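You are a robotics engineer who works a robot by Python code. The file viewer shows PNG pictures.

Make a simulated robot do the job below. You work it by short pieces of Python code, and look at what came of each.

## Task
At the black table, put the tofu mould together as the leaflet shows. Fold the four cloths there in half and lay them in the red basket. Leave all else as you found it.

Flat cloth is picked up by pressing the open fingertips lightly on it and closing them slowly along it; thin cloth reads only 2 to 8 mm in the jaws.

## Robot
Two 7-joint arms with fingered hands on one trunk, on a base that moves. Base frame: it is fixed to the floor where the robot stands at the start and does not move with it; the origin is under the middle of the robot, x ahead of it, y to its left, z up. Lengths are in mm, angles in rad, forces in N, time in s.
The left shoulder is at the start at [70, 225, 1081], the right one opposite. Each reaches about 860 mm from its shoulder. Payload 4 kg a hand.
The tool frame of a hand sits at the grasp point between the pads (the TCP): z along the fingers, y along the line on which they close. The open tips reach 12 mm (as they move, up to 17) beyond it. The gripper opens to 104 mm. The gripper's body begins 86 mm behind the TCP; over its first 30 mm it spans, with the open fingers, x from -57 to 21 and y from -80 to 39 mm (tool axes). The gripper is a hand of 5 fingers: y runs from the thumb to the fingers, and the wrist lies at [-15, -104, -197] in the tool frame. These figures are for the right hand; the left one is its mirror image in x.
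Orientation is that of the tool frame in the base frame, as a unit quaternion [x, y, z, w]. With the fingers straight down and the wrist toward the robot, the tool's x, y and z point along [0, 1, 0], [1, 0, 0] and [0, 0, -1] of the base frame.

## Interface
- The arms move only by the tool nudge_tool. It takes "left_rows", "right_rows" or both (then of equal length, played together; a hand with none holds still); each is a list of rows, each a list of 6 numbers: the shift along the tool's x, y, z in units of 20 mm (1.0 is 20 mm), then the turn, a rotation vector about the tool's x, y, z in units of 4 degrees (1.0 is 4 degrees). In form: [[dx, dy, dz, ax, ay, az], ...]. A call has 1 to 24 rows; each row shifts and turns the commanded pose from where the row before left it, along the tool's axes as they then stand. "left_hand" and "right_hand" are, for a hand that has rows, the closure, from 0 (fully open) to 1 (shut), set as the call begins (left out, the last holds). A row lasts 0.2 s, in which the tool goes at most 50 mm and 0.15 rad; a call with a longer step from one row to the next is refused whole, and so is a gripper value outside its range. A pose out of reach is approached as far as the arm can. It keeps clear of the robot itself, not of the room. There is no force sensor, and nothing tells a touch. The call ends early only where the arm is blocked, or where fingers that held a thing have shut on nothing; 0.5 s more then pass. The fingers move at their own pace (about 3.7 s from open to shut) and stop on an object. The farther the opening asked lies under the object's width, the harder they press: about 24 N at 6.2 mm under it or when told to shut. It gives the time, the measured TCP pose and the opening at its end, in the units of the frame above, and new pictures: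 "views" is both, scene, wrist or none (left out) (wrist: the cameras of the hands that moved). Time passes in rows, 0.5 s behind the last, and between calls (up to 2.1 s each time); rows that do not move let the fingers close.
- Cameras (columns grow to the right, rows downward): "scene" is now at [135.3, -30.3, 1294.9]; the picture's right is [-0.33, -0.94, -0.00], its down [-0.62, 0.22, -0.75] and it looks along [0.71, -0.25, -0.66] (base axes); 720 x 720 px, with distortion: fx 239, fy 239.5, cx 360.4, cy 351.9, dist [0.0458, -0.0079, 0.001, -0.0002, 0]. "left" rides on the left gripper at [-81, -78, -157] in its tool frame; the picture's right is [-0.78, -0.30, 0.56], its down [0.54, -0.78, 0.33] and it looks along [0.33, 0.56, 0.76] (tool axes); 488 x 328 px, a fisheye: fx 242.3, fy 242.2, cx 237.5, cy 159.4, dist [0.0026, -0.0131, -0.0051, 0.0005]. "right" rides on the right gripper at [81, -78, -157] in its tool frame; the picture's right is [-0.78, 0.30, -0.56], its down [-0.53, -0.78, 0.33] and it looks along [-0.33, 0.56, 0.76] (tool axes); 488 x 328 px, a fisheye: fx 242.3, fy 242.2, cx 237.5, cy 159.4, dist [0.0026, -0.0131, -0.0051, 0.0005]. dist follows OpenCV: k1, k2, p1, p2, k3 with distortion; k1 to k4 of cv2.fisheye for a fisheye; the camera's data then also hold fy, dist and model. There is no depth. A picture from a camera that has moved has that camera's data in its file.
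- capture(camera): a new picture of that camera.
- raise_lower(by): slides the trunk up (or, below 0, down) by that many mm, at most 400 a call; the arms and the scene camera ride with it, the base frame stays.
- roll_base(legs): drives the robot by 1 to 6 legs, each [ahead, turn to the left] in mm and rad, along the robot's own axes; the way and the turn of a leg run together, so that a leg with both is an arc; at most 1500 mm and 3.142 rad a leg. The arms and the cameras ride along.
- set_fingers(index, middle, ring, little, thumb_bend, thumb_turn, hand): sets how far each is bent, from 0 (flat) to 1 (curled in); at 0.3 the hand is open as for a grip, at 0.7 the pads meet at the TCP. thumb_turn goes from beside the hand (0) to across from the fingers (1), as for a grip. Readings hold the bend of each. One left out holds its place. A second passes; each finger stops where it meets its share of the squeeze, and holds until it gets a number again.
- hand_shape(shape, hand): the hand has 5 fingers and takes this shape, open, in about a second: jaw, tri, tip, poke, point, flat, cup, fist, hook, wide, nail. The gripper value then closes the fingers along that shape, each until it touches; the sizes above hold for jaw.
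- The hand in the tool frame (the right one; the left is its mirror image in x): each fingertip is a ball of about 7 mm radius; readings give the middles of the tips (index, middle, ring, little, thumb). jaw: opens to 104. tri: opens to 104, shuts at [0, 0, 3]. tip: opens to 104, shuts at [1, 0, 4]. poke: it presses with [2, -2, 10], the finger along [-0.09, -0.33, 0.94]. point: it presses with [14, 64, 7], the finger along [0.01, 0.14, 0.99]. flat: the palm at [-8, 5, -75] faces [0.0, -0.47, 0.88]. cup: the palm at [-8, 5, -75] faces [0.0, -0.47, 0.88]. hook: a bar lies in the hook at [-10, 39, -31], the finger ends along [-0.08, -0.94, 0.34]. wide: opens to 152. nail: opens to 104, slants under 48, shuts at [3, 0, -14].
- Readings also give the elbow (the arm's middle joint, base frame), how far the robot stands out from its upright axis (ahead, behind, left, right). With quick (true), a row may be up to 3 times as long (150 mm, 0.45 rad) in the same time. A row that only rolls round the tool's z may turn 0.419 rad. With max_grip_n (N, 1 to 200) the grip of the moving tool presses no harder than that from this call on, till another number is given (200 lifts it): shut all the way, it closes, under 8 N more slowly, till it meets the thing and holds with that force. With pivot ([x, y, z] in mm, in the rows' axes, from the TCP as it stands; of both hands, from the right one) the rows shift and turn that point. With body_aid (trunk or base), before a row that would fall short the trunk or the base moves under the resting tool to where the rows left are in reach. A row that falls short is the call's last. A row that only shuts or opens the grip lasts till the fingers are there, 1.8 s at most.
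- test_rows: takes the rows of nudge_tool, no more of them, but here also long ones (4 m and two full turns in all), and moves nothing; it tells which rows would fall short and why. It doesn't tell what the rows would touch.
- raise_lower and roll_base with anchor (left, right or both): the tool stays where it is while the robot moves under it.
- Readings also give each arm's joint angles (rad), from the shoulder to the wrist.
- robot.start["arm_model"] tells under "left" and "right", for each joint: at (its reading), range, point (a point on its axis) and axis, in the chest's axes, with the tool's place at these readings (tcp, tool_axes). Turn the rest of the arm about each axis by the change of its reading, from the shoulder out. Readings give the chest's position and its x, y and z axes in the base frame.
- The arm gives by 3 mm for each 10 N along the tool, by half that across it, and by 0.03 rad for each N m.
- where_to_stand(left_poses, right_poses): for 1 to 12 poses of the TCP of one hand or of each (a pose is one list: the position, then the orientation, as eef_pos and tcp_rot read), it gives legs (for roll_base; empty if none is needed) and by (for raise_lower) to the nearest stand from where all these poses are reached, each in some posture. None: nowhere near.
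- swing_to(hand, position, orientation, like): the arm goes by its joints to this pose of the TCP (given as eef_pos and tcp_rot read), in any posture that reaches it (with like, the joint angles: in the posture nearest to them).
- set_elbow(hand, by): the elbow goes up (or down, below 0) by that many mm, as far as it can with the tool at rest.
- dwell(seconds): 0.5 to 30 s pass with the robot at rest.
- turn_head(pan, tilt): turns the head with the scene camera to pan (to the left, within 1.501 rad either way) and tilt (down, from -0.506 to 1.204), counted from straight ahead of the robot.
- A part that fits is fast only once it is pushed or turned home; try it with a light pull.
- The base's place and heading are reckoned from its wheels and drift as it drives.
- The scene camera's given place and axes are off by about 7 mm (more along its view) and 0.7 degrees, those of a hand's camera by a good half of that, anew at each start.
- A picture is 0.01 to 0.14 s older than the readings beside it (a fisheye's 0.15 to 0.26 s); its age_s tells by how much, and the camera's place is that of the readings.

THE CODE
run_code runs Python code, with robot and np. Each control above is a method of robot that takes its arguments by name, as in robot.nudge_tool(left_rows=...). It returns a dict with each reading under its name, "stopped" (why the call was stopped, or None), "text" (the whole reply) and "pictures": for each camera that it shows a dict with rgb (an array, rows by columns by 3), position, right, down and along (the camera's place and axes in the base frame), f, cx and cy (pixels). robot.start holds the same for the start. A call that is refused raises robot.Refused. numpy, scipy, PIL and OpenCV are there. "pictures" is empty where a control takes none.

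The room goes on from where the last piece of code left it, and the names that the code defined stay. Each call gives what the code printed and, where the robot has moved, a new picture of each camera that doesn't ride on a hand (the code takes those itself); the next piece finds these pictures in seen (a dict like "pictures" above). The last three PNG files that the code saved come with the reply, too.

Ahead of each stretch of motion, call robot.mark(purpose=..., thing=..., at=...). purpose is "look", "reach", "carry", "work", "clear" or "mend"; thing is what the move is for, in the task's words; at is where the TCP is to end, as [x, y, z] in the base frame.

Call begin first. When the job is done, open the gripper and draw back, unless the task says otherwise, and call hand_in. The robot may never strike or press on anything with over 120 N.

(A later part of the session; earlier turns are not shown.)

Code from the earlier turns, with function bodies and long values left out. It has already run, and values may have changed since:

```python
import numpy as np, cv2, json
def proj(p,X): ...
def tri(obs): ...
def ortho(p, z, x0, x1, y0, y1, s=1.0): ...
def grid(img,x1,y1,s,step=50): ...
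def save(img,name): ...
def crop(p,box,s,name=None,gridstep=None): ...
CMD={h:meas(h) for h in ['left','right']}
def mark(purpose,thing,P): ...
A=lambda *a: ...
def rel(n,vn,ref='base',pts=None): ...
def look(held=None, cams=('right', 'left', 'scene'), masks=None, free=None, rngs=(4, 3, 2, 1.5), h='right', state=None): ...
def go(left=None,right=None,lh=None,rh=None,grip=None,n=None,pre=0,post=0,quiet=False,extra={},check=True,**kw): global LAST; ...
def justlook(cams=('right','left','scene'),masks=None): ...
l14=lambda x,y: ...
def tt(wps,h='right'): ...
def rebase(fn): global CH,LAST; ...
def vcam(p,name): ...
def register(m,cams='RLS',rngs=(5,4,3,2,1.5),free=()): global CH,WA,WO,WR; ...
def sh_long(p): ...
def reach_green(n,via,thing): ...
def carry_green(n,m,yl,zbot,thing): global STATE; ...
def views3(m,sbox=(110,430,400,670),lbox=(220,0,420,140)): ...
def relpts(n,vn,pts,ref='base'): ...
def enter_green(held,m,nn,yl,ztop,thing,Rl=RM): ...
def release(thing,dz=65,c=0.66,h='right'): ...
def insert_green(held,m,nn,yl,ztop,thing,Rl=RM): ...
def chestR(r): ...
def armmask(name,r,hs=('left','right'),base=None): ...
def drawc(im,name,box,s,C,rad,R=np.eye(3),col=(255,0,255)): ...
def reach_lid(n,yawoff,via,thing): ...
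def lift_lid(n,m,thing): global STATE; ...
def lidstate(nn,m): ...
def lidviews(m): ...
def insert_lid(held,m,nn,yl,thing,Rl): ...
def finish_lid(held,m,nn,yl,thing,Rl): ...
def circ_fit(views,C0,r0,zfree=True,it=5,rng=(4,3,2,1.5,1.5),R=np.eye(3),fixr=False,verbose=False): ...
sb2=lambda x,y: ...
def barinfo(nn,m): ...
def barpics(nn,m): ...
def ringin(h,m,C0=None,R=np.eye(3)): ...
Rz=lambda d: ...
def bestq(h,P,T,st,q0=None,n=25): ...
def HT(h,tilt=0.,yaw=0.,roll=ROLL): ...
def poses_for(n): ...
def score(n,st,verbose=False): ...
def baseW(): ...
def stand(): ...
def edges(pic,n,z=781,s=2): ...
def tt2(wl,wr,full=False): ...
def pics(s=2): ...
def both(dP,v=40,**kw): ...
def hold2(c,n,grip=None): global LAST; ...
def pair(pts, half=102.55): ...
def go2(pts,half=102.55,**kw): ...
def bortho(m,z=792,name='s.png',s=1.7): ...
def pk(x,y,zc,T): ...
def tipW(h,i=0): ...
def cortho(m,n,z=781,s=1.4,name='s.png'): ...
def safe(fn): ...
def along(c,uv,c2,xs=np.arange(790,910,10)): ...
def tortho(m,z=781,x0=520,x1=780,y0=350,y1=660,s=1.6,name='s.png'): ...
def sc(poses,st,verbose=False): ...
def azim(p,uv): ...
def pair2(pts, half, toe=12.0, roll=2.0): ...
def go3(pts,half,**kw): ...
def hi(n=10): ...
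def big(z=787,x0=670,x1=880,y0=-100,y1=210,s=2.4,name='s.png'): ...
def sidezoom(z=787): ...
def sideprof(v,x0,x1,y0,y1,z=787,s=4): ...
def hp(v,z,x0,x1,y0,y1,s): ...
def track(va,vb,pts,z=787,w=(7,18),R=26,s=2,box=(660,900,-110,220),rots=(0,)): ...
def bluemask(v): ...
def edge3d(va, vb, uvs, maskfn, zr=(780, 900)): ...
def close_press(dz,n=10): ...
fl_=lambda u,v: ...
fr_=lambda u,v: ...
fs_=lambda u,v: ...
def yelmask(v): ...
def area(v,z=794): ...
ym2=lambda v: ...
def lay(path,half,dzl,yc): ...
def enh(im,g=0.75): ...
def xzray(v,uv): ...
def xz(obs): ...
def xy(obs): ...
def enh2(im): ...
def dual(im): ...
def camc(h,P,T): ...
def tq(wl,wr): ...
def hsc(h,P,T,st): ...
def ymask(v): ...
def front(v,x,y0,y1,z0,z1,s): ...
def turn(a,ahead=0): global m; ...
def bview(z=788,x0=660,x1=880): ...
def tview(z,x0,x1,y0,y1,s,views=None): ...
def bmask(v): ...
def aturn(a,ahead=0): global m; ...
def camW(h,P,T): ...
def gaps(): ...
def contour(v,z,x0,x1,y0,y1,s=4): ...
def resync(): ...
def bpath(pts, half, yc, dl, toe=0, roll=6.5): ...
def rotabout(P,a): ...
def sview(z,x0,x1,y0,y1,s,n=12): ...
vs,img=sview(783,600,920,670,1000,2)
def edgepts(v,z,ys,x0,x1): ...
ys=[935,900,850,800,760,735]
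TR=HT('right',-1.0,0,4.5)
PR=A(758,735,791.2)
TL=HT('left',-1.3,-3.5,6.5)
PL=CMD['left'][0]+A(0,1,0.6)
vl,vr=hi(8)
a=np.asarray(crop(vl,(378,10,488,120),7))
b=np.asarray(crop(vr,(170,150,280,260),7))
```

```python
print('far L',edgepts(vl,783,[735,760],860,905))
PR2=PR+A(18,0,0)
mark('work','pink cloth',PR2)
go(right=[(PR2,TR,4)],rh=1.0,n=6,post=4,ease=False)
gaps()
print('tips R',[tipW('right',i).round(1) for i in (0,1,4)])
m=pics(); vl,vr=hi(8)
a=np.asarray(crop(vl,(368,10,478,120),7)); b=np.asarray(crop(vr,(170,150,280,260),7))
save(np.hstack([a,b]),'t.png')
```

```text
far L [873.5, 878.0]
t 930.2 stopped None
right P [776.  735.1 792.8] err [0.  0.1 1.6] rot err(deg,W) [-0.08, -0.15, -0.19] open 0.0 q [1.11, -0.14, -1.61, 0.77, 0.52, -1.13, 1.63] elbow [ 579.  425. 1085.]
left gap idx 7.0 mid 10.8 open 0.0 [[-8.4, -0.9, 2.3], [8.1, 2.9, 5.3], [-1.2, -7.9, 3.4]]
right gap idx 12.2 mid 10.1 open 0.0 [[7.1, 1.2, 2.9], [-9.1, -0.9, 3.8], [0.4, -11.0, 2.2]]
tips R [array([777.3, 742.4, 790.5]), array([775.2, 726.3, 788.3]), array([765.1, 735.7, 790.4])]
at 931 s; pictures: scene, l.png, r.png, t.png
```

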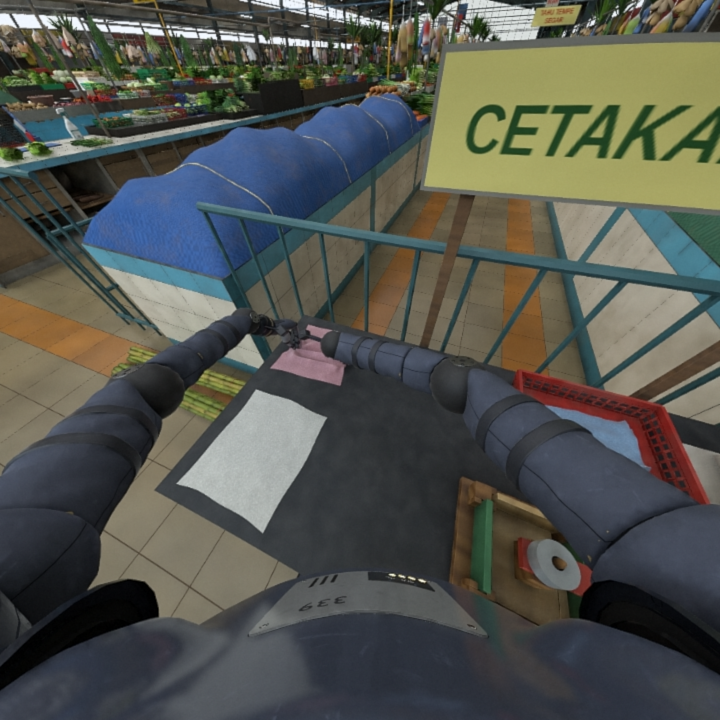

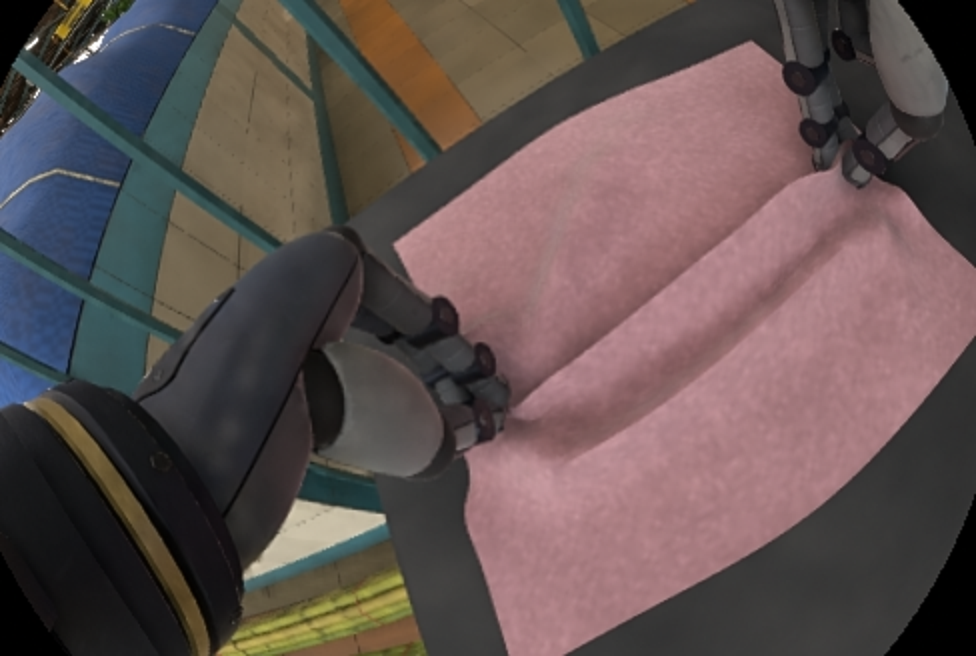

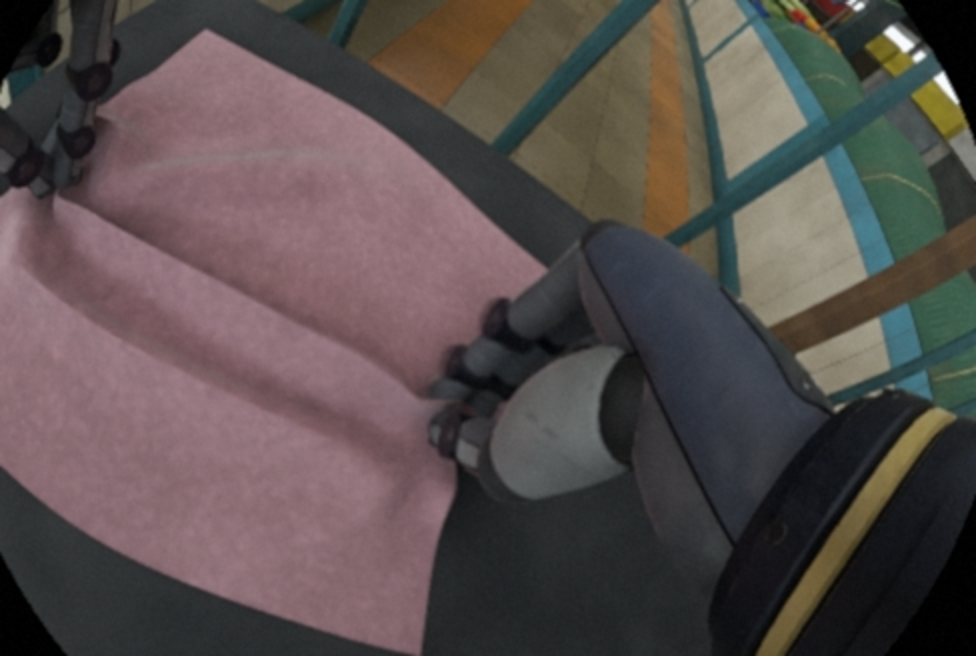

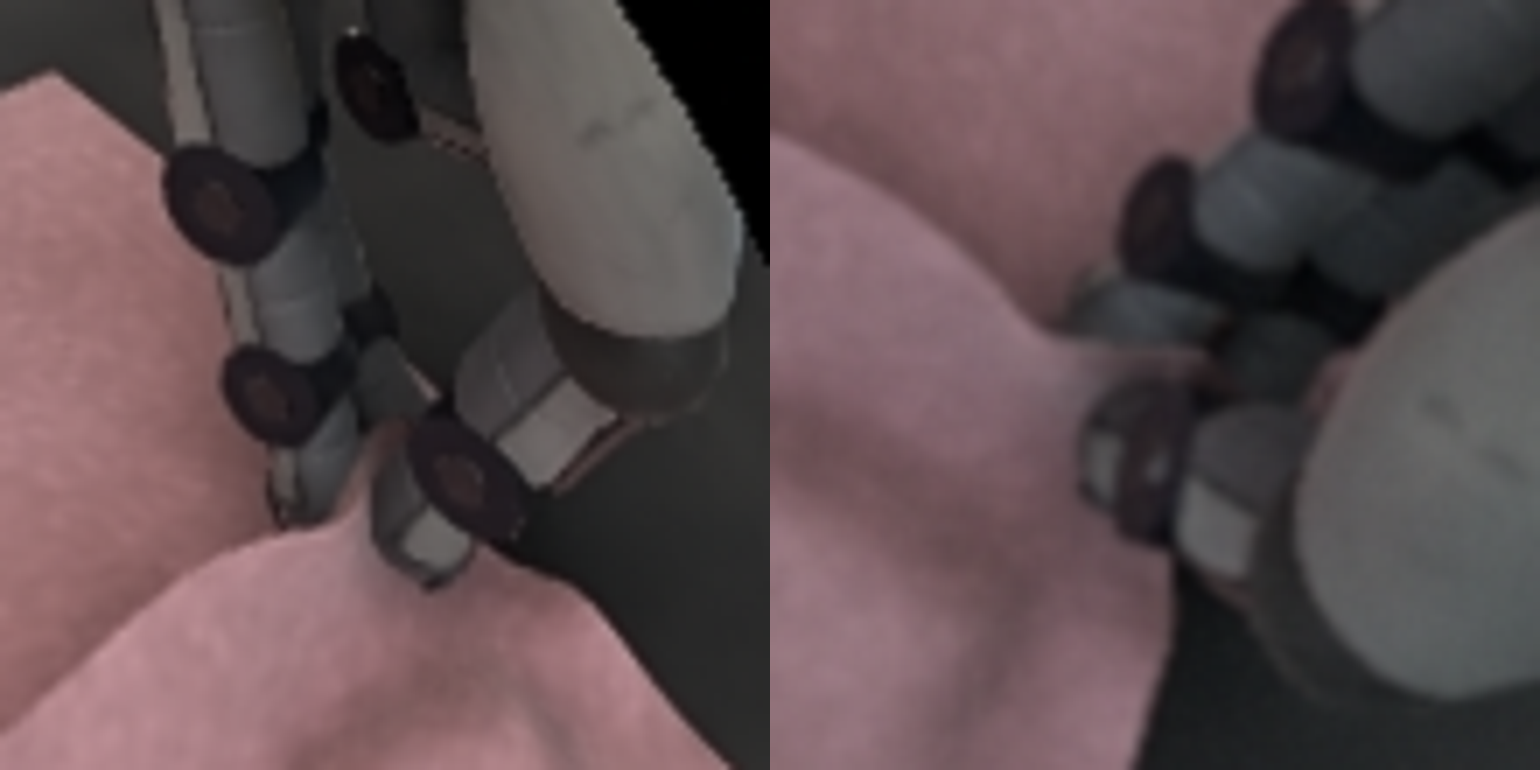

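```python
wl,wr=pair2([(773,833,815,-2,0,8),(771,833,870,-10,0,16),(768,828,925,-28,1,20),(762,812,965,-46,4,18)],98.5,toe=0,roll=6.5)
print(tq(wl,wr))
mark('work','pink cloth',wr[-1][0])
go(left=wl,right=wr,post=2)
gaps()
m=pics(); vl,vr=hi(8)
vs,img=sview(783,600,920,670,1000,2)
save(np.hstack([front(v,760,660,960,790,1000,2) for v in (vl,vr,vs)]),'t.png')
```

```text
every row is in reach
t 933.8 stopped None
left P [754.7 910.2 966.6] err [-0.4 -0.   1.6] rot err(deg,W) [-0.21, 0.11, -0.11] open 0.0 q [0.58, 0.78, -0.7, 1.52, 0.53, -0.14, 0.48] elbow [ 230.  942. 1035.]
right P [768.9 713.7 965.3] err [ 0.1 -0.1  0.3] rot err(deg,W) [-0.0, 0.06, 0.21] open 0.0 q [1.32, 0.04, -1.92, 1.46, -0.07, -1.66, 2.03] elbow [ 626.  380. 1141.]
left gap idx 7.4 mid 10.2 open 0.0 [[-8.1, 0.0, 2.4], [7.8, 2.8, 2.8], [-1.2, -7.4, 0.7]]
right gap idx 10.2 mid 10.5 open 0.0 [[7.7, -0.9, 3.0], [-8.5, -0.6, 4.0], [-0.8, -11.1, 3.3]]
at 938 s; pictures: scene, l.png, r.png, t.png
```

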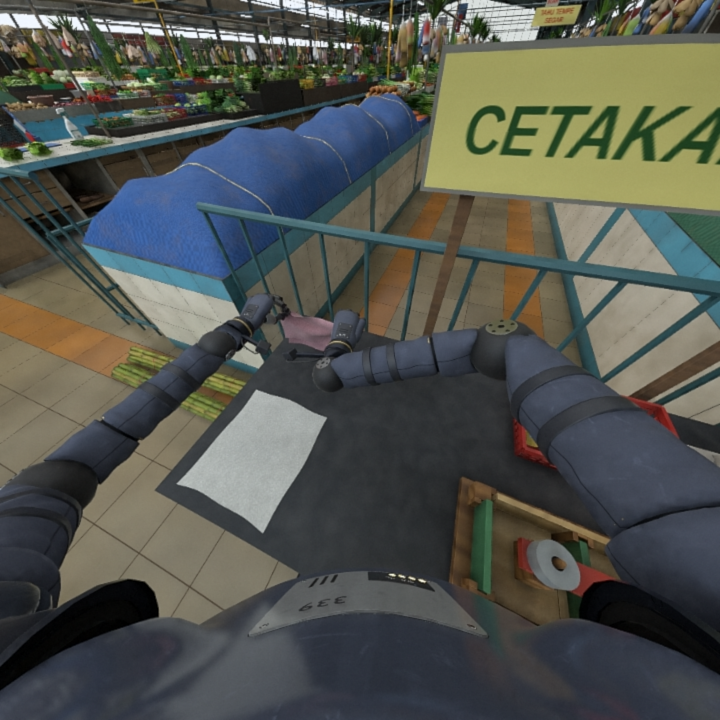

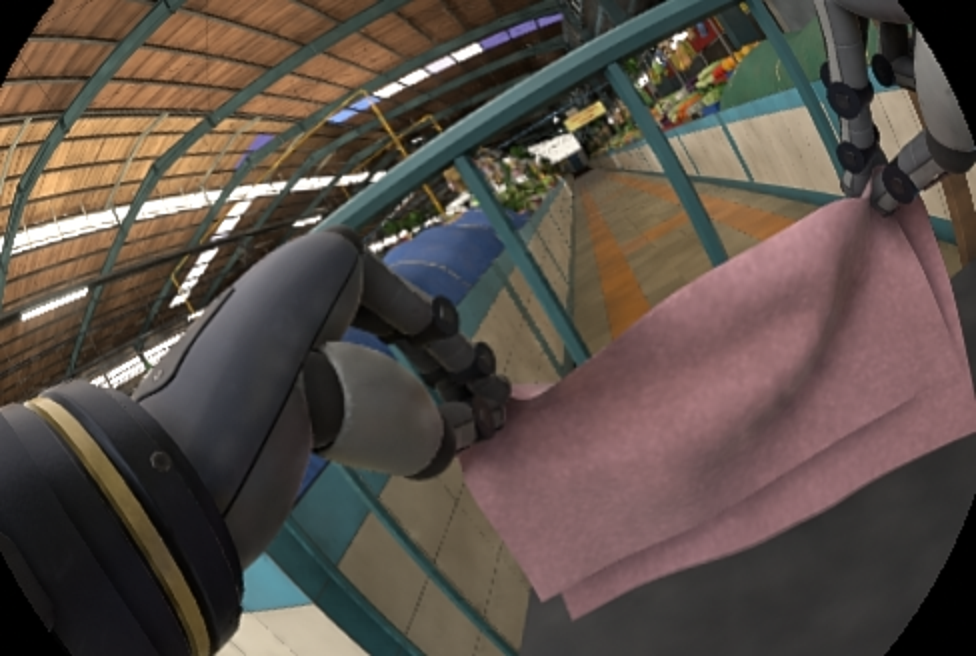

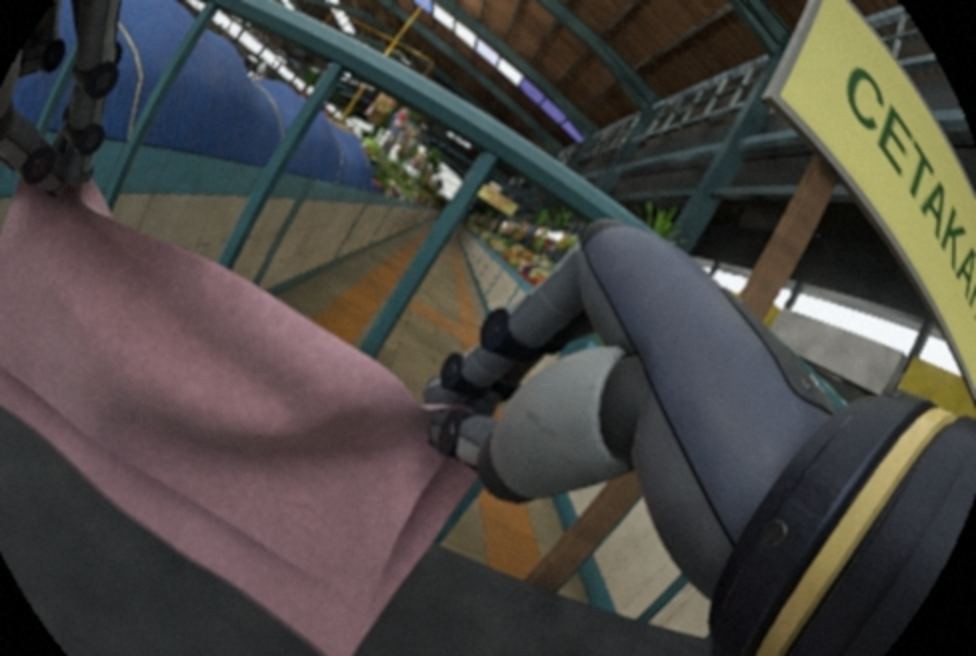

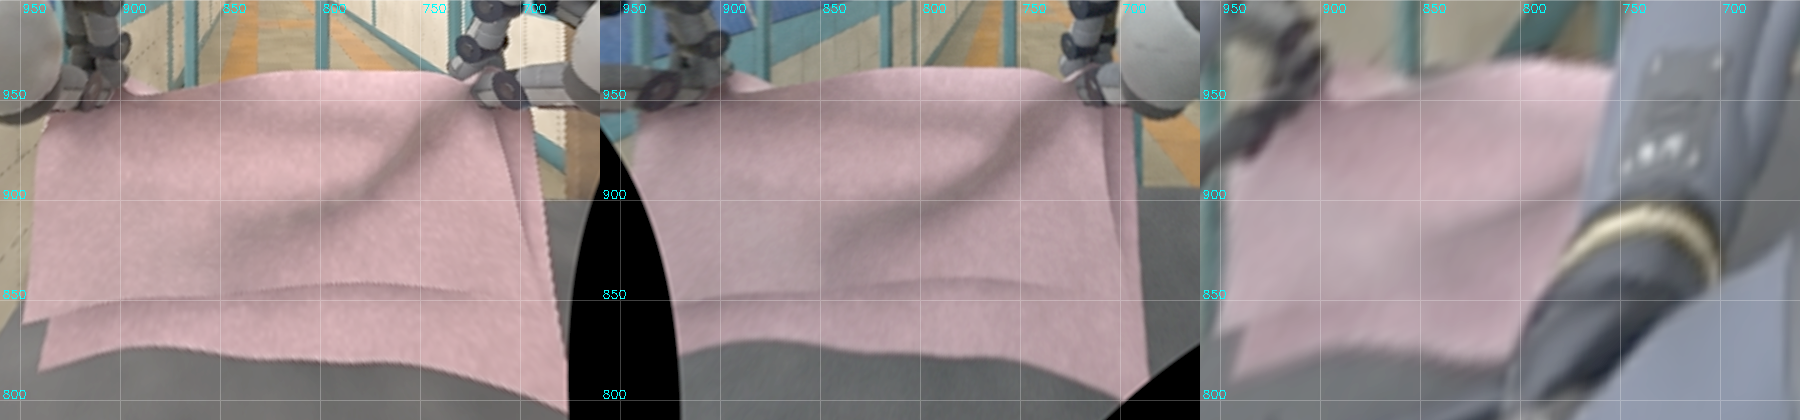

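```python
path=[(795,955,-40,2,0,6.5,16),(800,935,-36,1,0,6.5,10),(785,905,-29,0,0,6.5,11),(762,877,-22,0,0,6.5,13),(725,845,-14,0,0,6.5,14),(690,818,-7,0,0,6.5,12),(665,799,-1.3,0,0,6.0,8)]
wl,wr=lay(path,98.5,4,812)
print(tq(wl,wr))
mark('mend','pink cloth',wr[-1][0])
go(left=wl,right=wr,post=1)
gaps()
m=pics(); vl,vr=hi(8)
tview(786,600,880,660,970,2)
```

```text
every row is in reach
t 945.9 stopped None
left P [665.  910.  802.2] err [ 0.  -0.5  1.2] rot err(deg,W) [-0.33, 0.02, -0.24] open 0.0 q [1.32, 0.84, -1.94, 1.36, 1.39, -0.32, 0.34] elbow [ 299.  979. 1165.]
right P [664.7 713.6 798.9] err [-0.3  0.1  1.9] rot err(deg,W) [0.21, 0.05, -0.21] open 0.0 q [1.07, 0.01, -1.69, 1.32, 0.42, -1.43, 1.93] elbow [ 595.  379. 1070.]
left gap idx 7.4 mid 10.6 open 0.0 [[-8.1, 0.0, 2.4], [7.8, 3.2, 3.9], [-1.2, -7.4, 0.7]]
right gap idx 10.5 mid 10.5 open 0.0 [[7.2, -0.6, 3.3], [-8.5, -0.6, 4.0], [-0.8, -11.1, 3.3]]
at 946 s; pictures: scene, l.png, r.png, s.png
```

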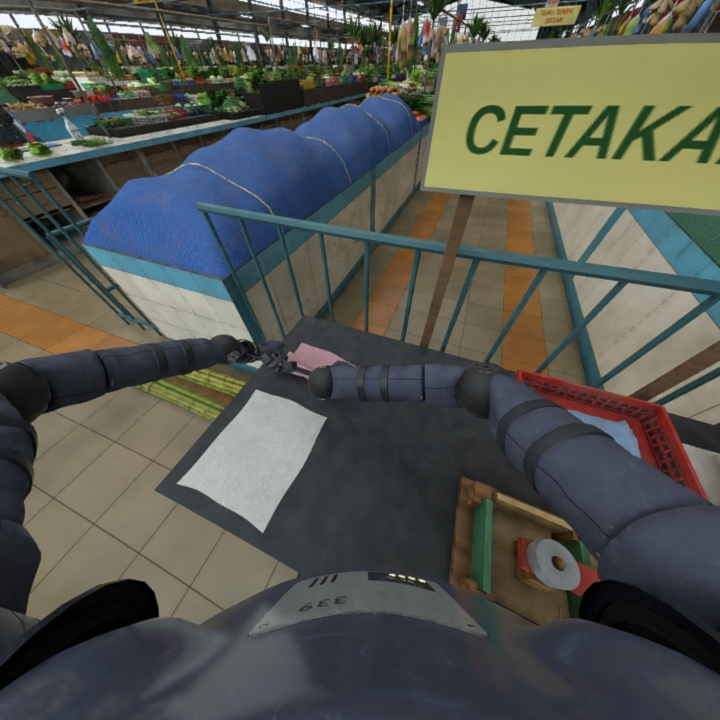

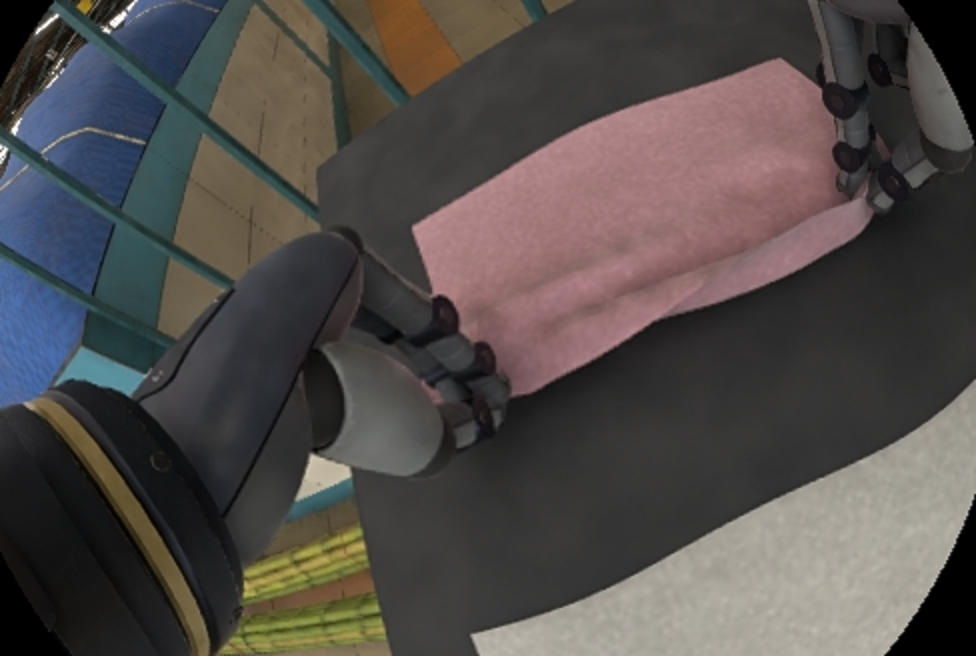

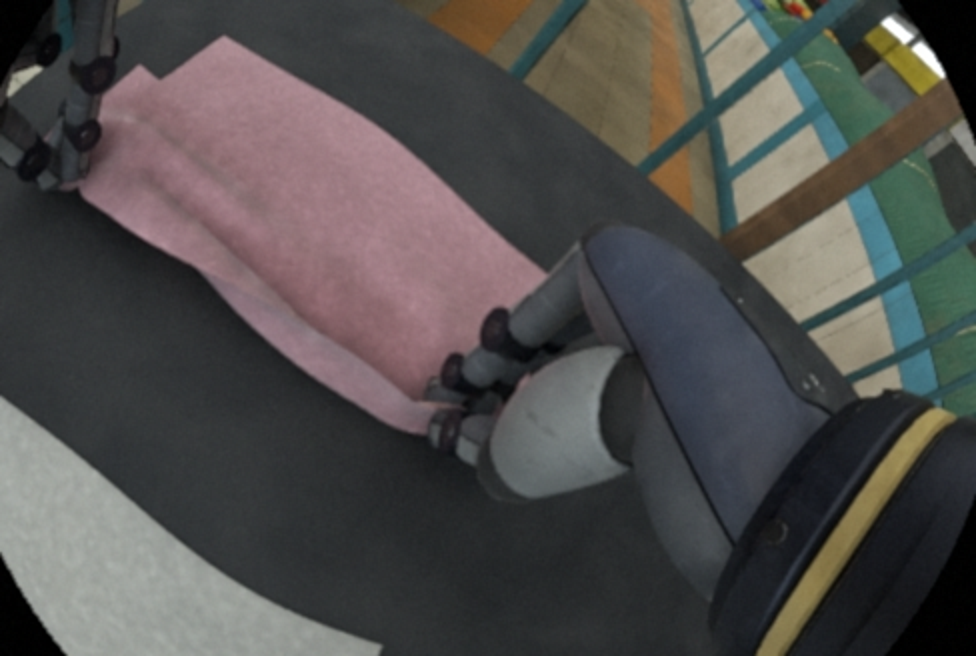

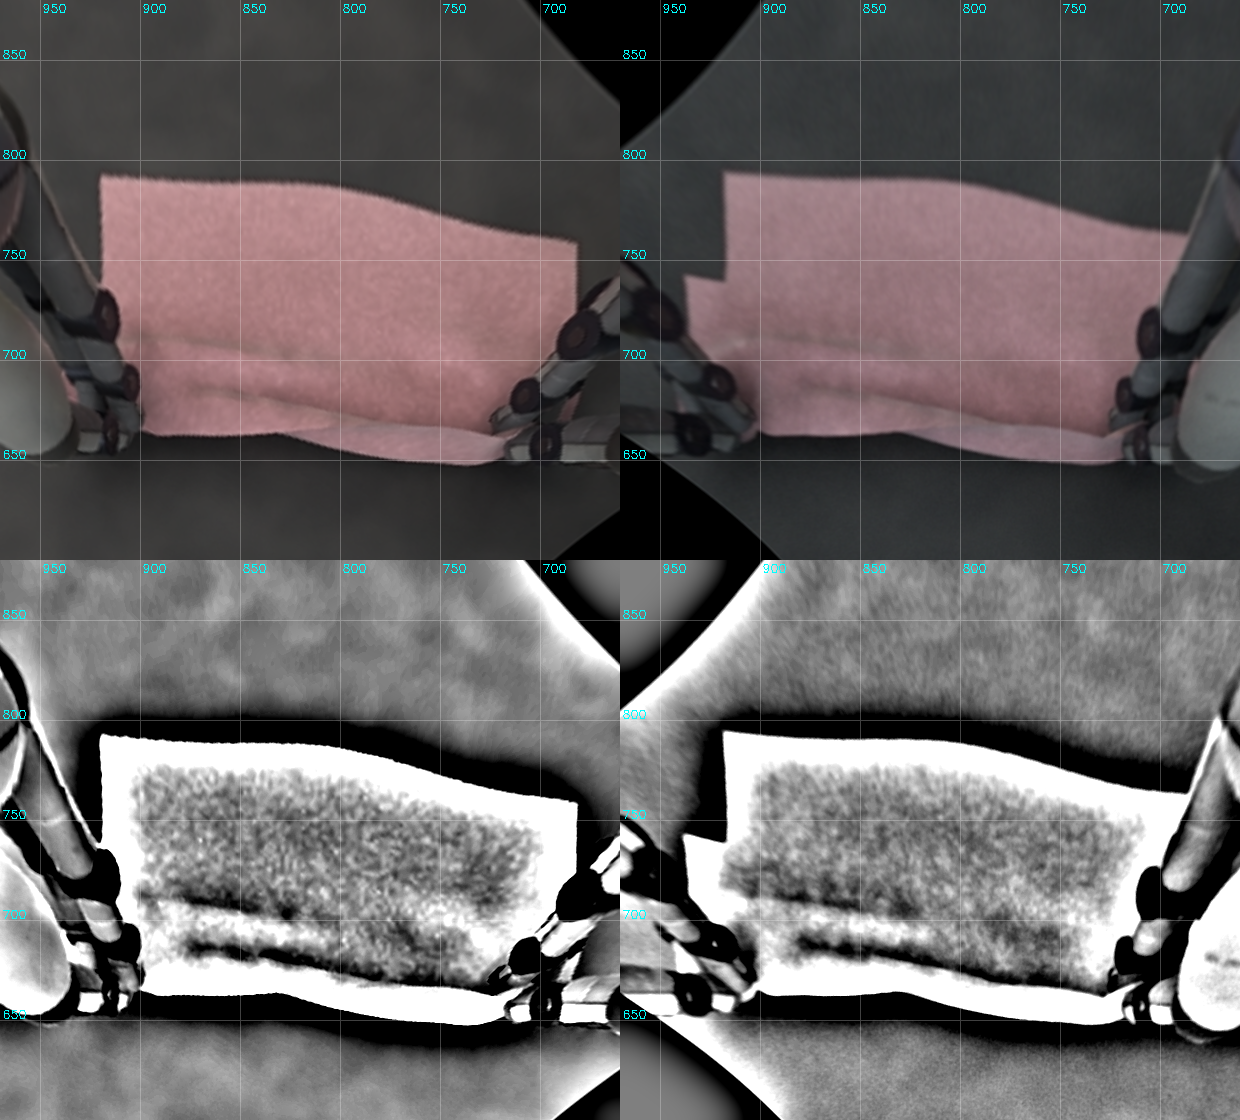

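```python
wl,wr=lay([(650,803,-1.3,0,0,6.0,7),(634,801,-1.3,0,0,6.0,7)],101.5,4,812)
print(tq(wl,wr))
mark('mend','pink cloth',wr[-1][0])
go(left=wl,right=wr,post=1)
gaps()
m=pics(); vl,vr=hi(12)
tview(786,580,820,660,970,2)
```

```text
every row is in reach
t 947.6 stopped None
left P [634.3 913.2 803.7] err [ 0.3 -0.3  0.7] rot err(deg,W) [-0.17, -0.0, -0.24] open 0.0 q [1.31, 0.93, -1.94, 1.47, 1.26, -0.32, 0.43] elbow [ 271.  991. 1169.]
right P [634.  710.6 800.2] err [0.  0.1 1.2] rot err(deg,W) [0.21, 0.05, -0.12] open 0.0 q [1.06, 0.0, -1.72, 1.4, 0.41, -1.5, 1.99] elbow [ 592.  380. 1067.]
left gap idx 4.7 mid 5.9 open 0.0 [[-8.2, 0.9, 3.3], [13.2, 2.1, 2.9], [-0.3, -3.8, 2.0]]
right gap idx 10.5 mid 10.5 open 0.0 [[7.2, -0.6, 3.3], [-8.5, -0.6, 4.0], [-0.8, -11.1, 3.3]]
at 948 s; pictures: scene, l.png, r.png, s.png
```

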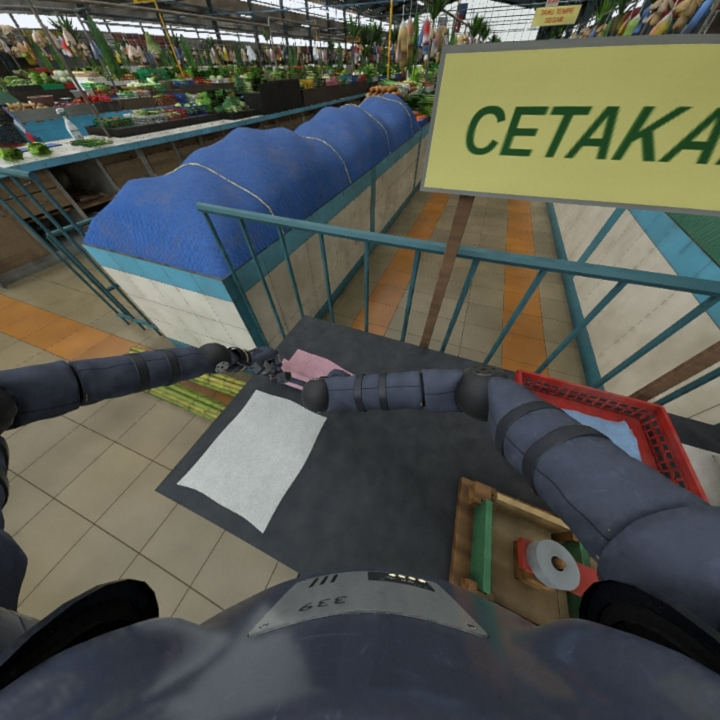

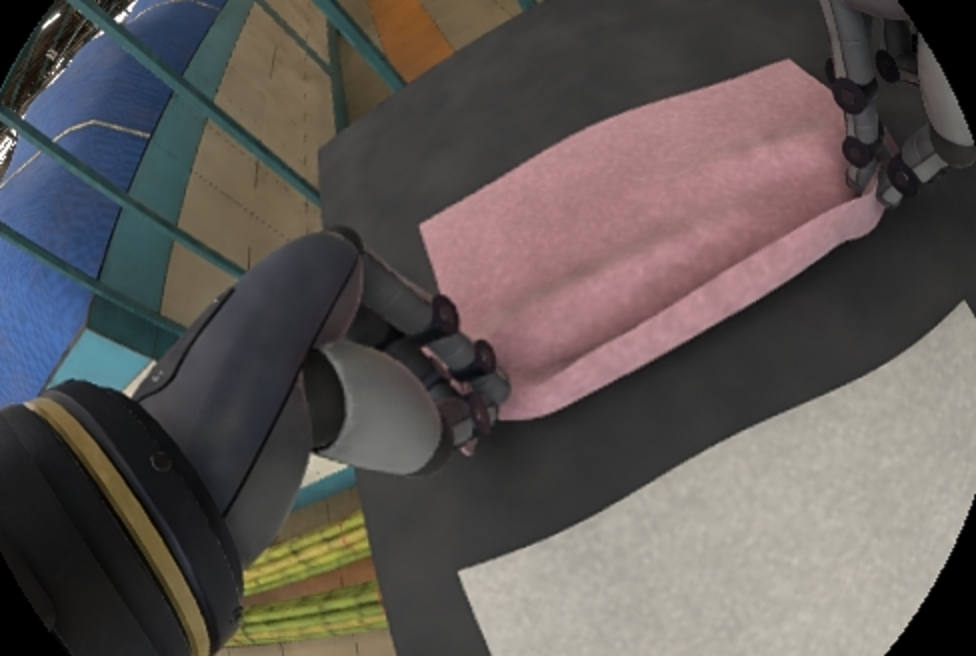

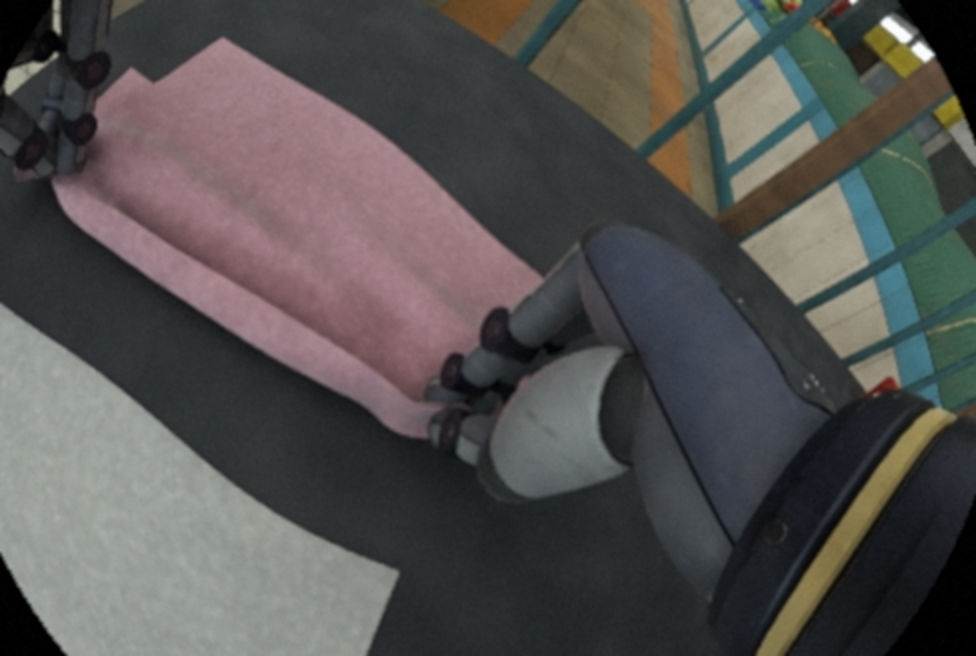

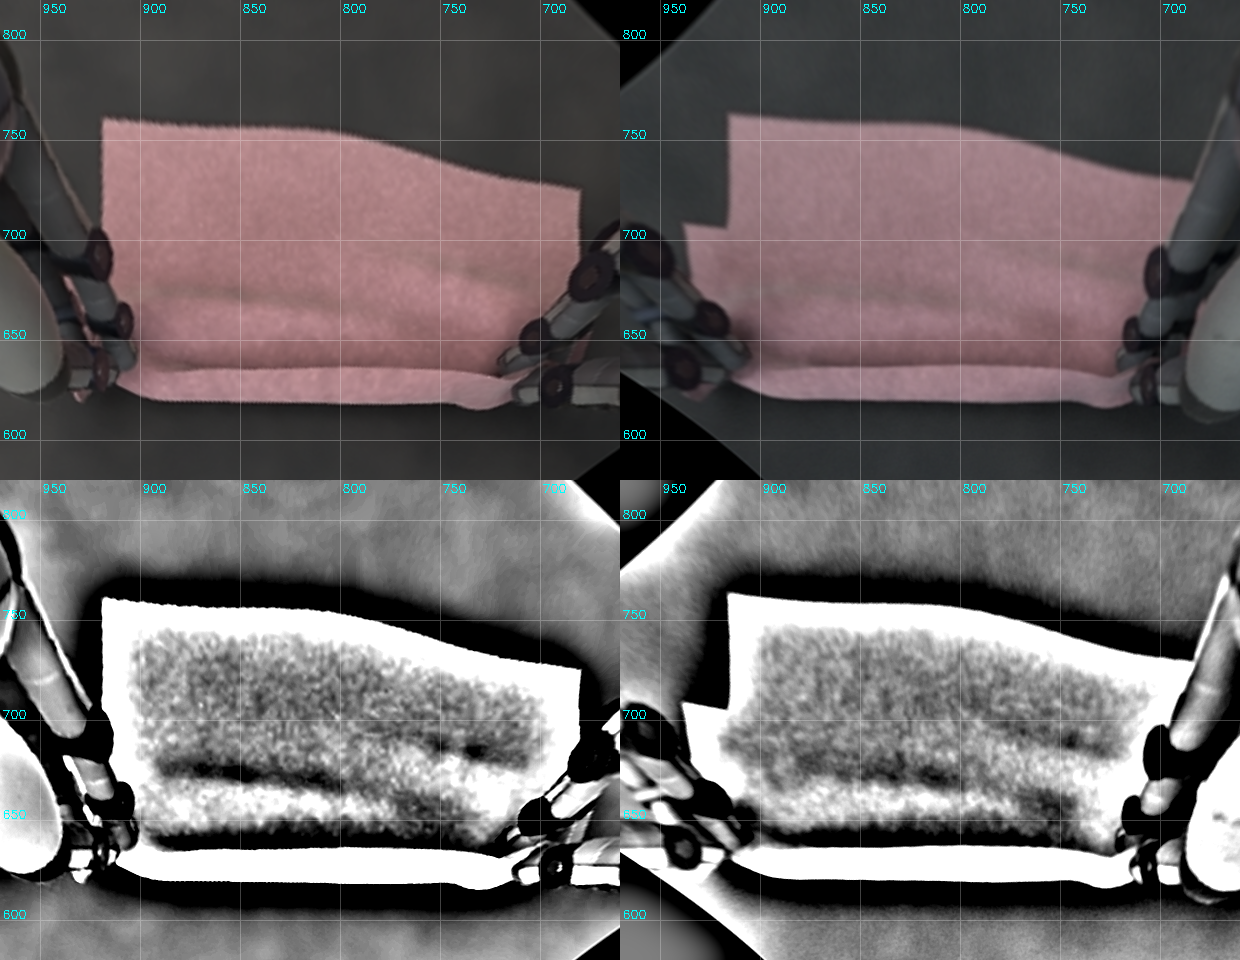

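```python
a=np.asarray(crop(vr,(0,20,110,130),7)); b=np.asarray(crop(vl,(190,140,300,250),7))
save(np.hstack([a,b]),'t.png')
vs,img=sview(783,500,820,660,980,2)
save(np.hstack([img,grid(ortho(vl,783,500,820,660,980,2),820,980,2)]),'s.png')
uv=proj(vs,A(660,812,790))[0]; print(uv)
save(crop(vs,(int(uv[0])-55,int(uv[1])-40,int(uv[0])+55,int(uv[1])+40),9),'u.png')
```

```text
[308.8 378.9]
at 948 s; pictures: t.png, s.png, u.png
```

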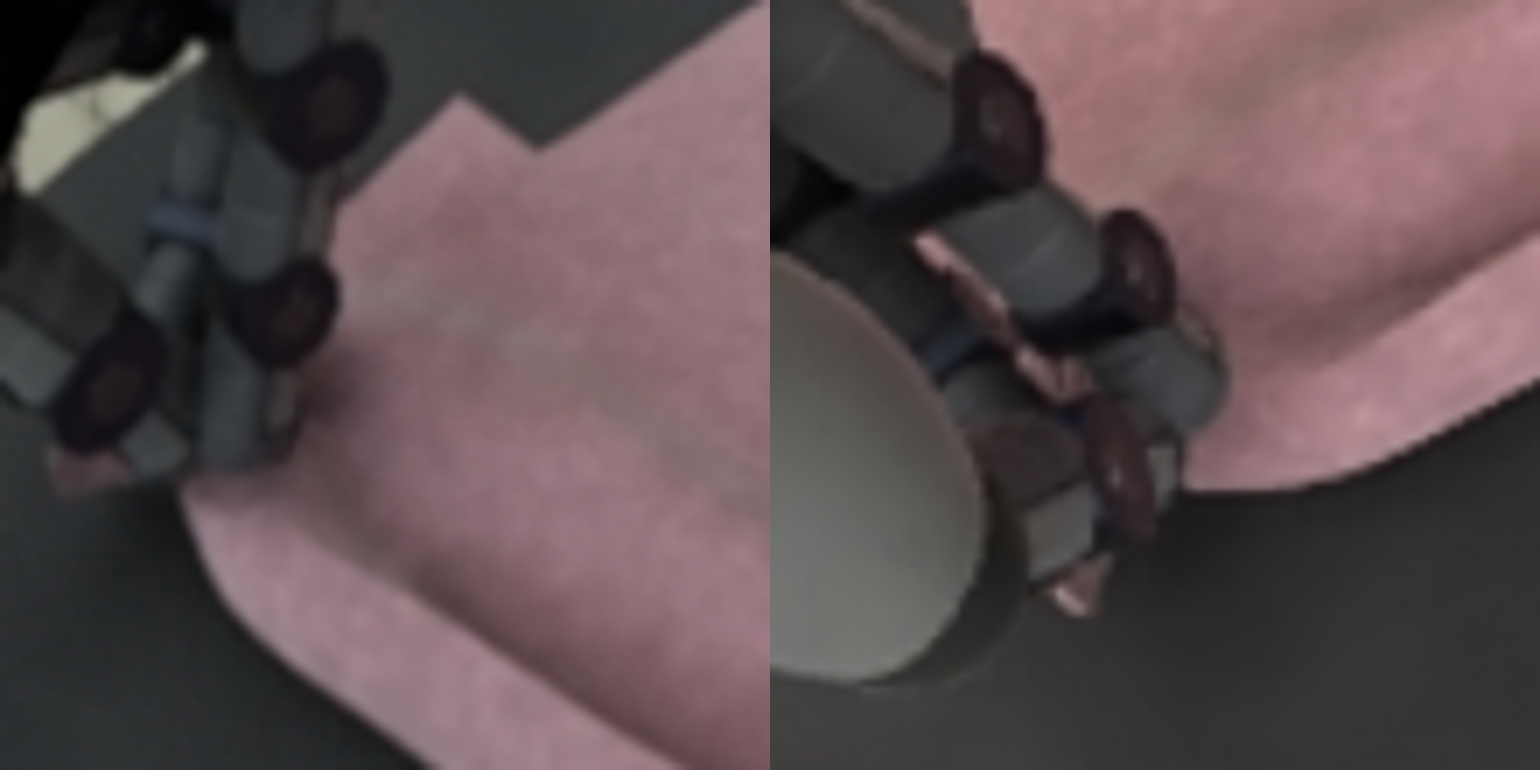

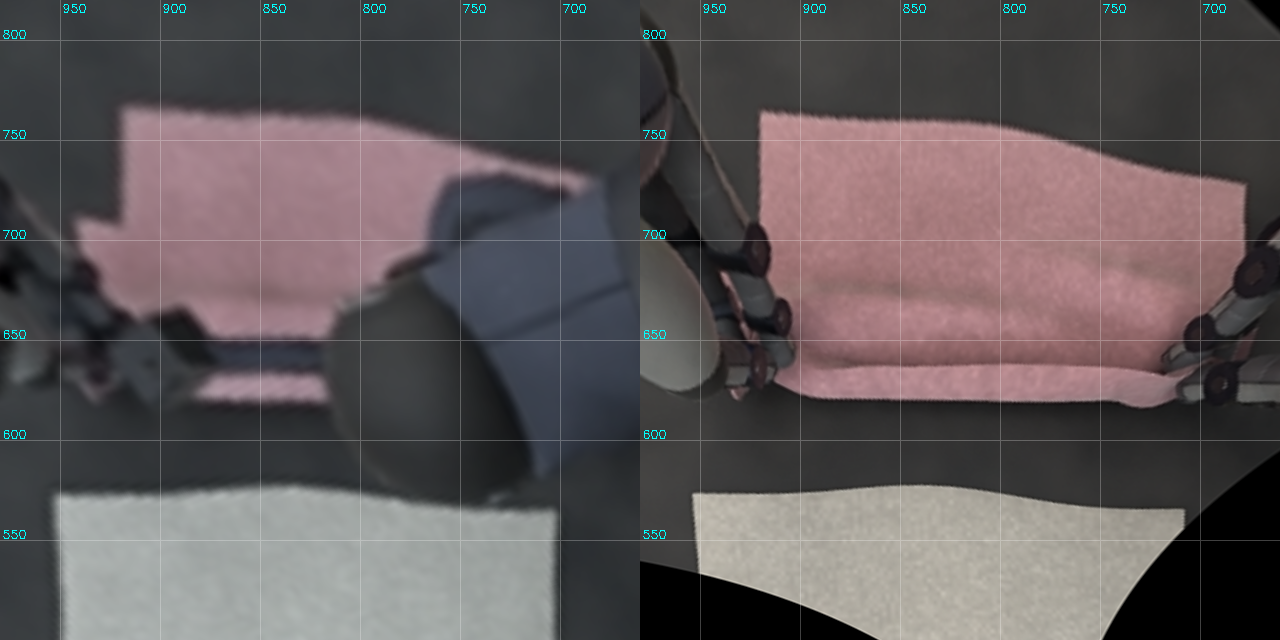

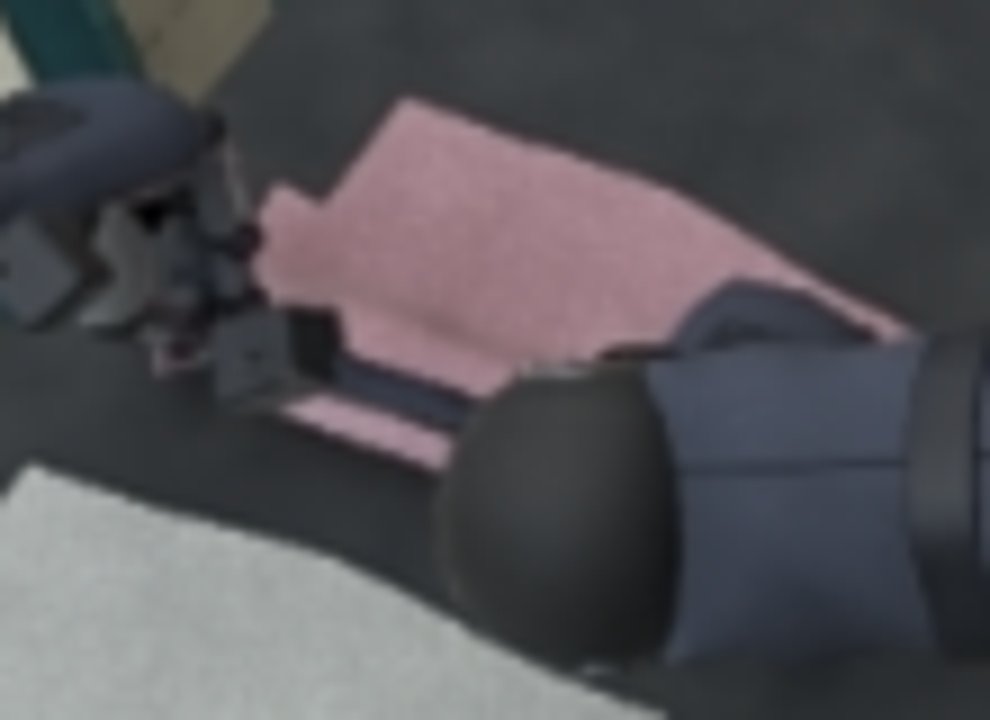

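```python
TL=HT('left',-2,0,6.5); TR=HT('right',-2,0,6.5)
PL=A(629,901,793.2); PR=A(629,705,793.2)
print(np.linalg.norm(camW('left',PL,TL)-camW('right',PR,TR)))
wl=[(CMD['left'][0]+A(-2,0,4),TL,2),(A(630,908,818),TL,5),(A(629,901,812),TL,5),(PL,TL,5)]
wr=[(CMD['right'][0]+A(-2,0,4),TR,2),(A(630,708,818),TR,5),(A(629,705,812),TR,5),(PR,TR,5)]
mark('mend','pink cloth',PR)
go(left=wl,right=wr,lh=0.4,rh=0.4,n=15,pre=1,post=1)
gaps()
for h in ('left','right'): print(h,[tipW(h,i).round(1) for i in (0,1,4)])
m=pics(); vl,vr=hi(12)
tview(786,560,800,660,970,2)
```

```text
70.58716850351561
t 952.0 stopped None
left P [629.3 901.1 793.8] err [0.3 0.1 0.6] rot err(deg,W) [-0.1, 0.11, -0.11] open 62.1 q [1.25, 0.94, -1.89, 1.49, 1.12, -0.31, 0.55] elbow [ 267.  990. 1159.]
right P [629.2 705.3 794.4] err [0.2 0.3 1.2] rot err(deg,W) [-0.02, -0.19, -0.18] open 61.2 q [1.03, 0.01, -1.72, 1.42, 0.37, -1.51, 2.01] elbow [ 590.  376. 1060.]
left gap idx 76.7 mid 76.7 open 62.1 [[-8.2, 37.8, 3.4], [9.4, 37.8, 4.1], [0.4, -38.9, 2.8]]
right gap idx 76.2 mid 76.2 open 61.2 [[8.0, 37.3, 4.6], [-7.8, 37.3, 4.1], [-0.4, -38.9, 2.9]]
left [array([667.1, 892.5, 792.6]), array([667.2, 909.9, 789.9]), array([590.5, 901.2, 789.7])]
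right [array([666.6, 713.6, 792.2]), array([666.6, 697.9, 790.9]), array([590.4, 705.3, 790. ])]
at 952 s; pictures: scene, l.png, r.png, s.png
```

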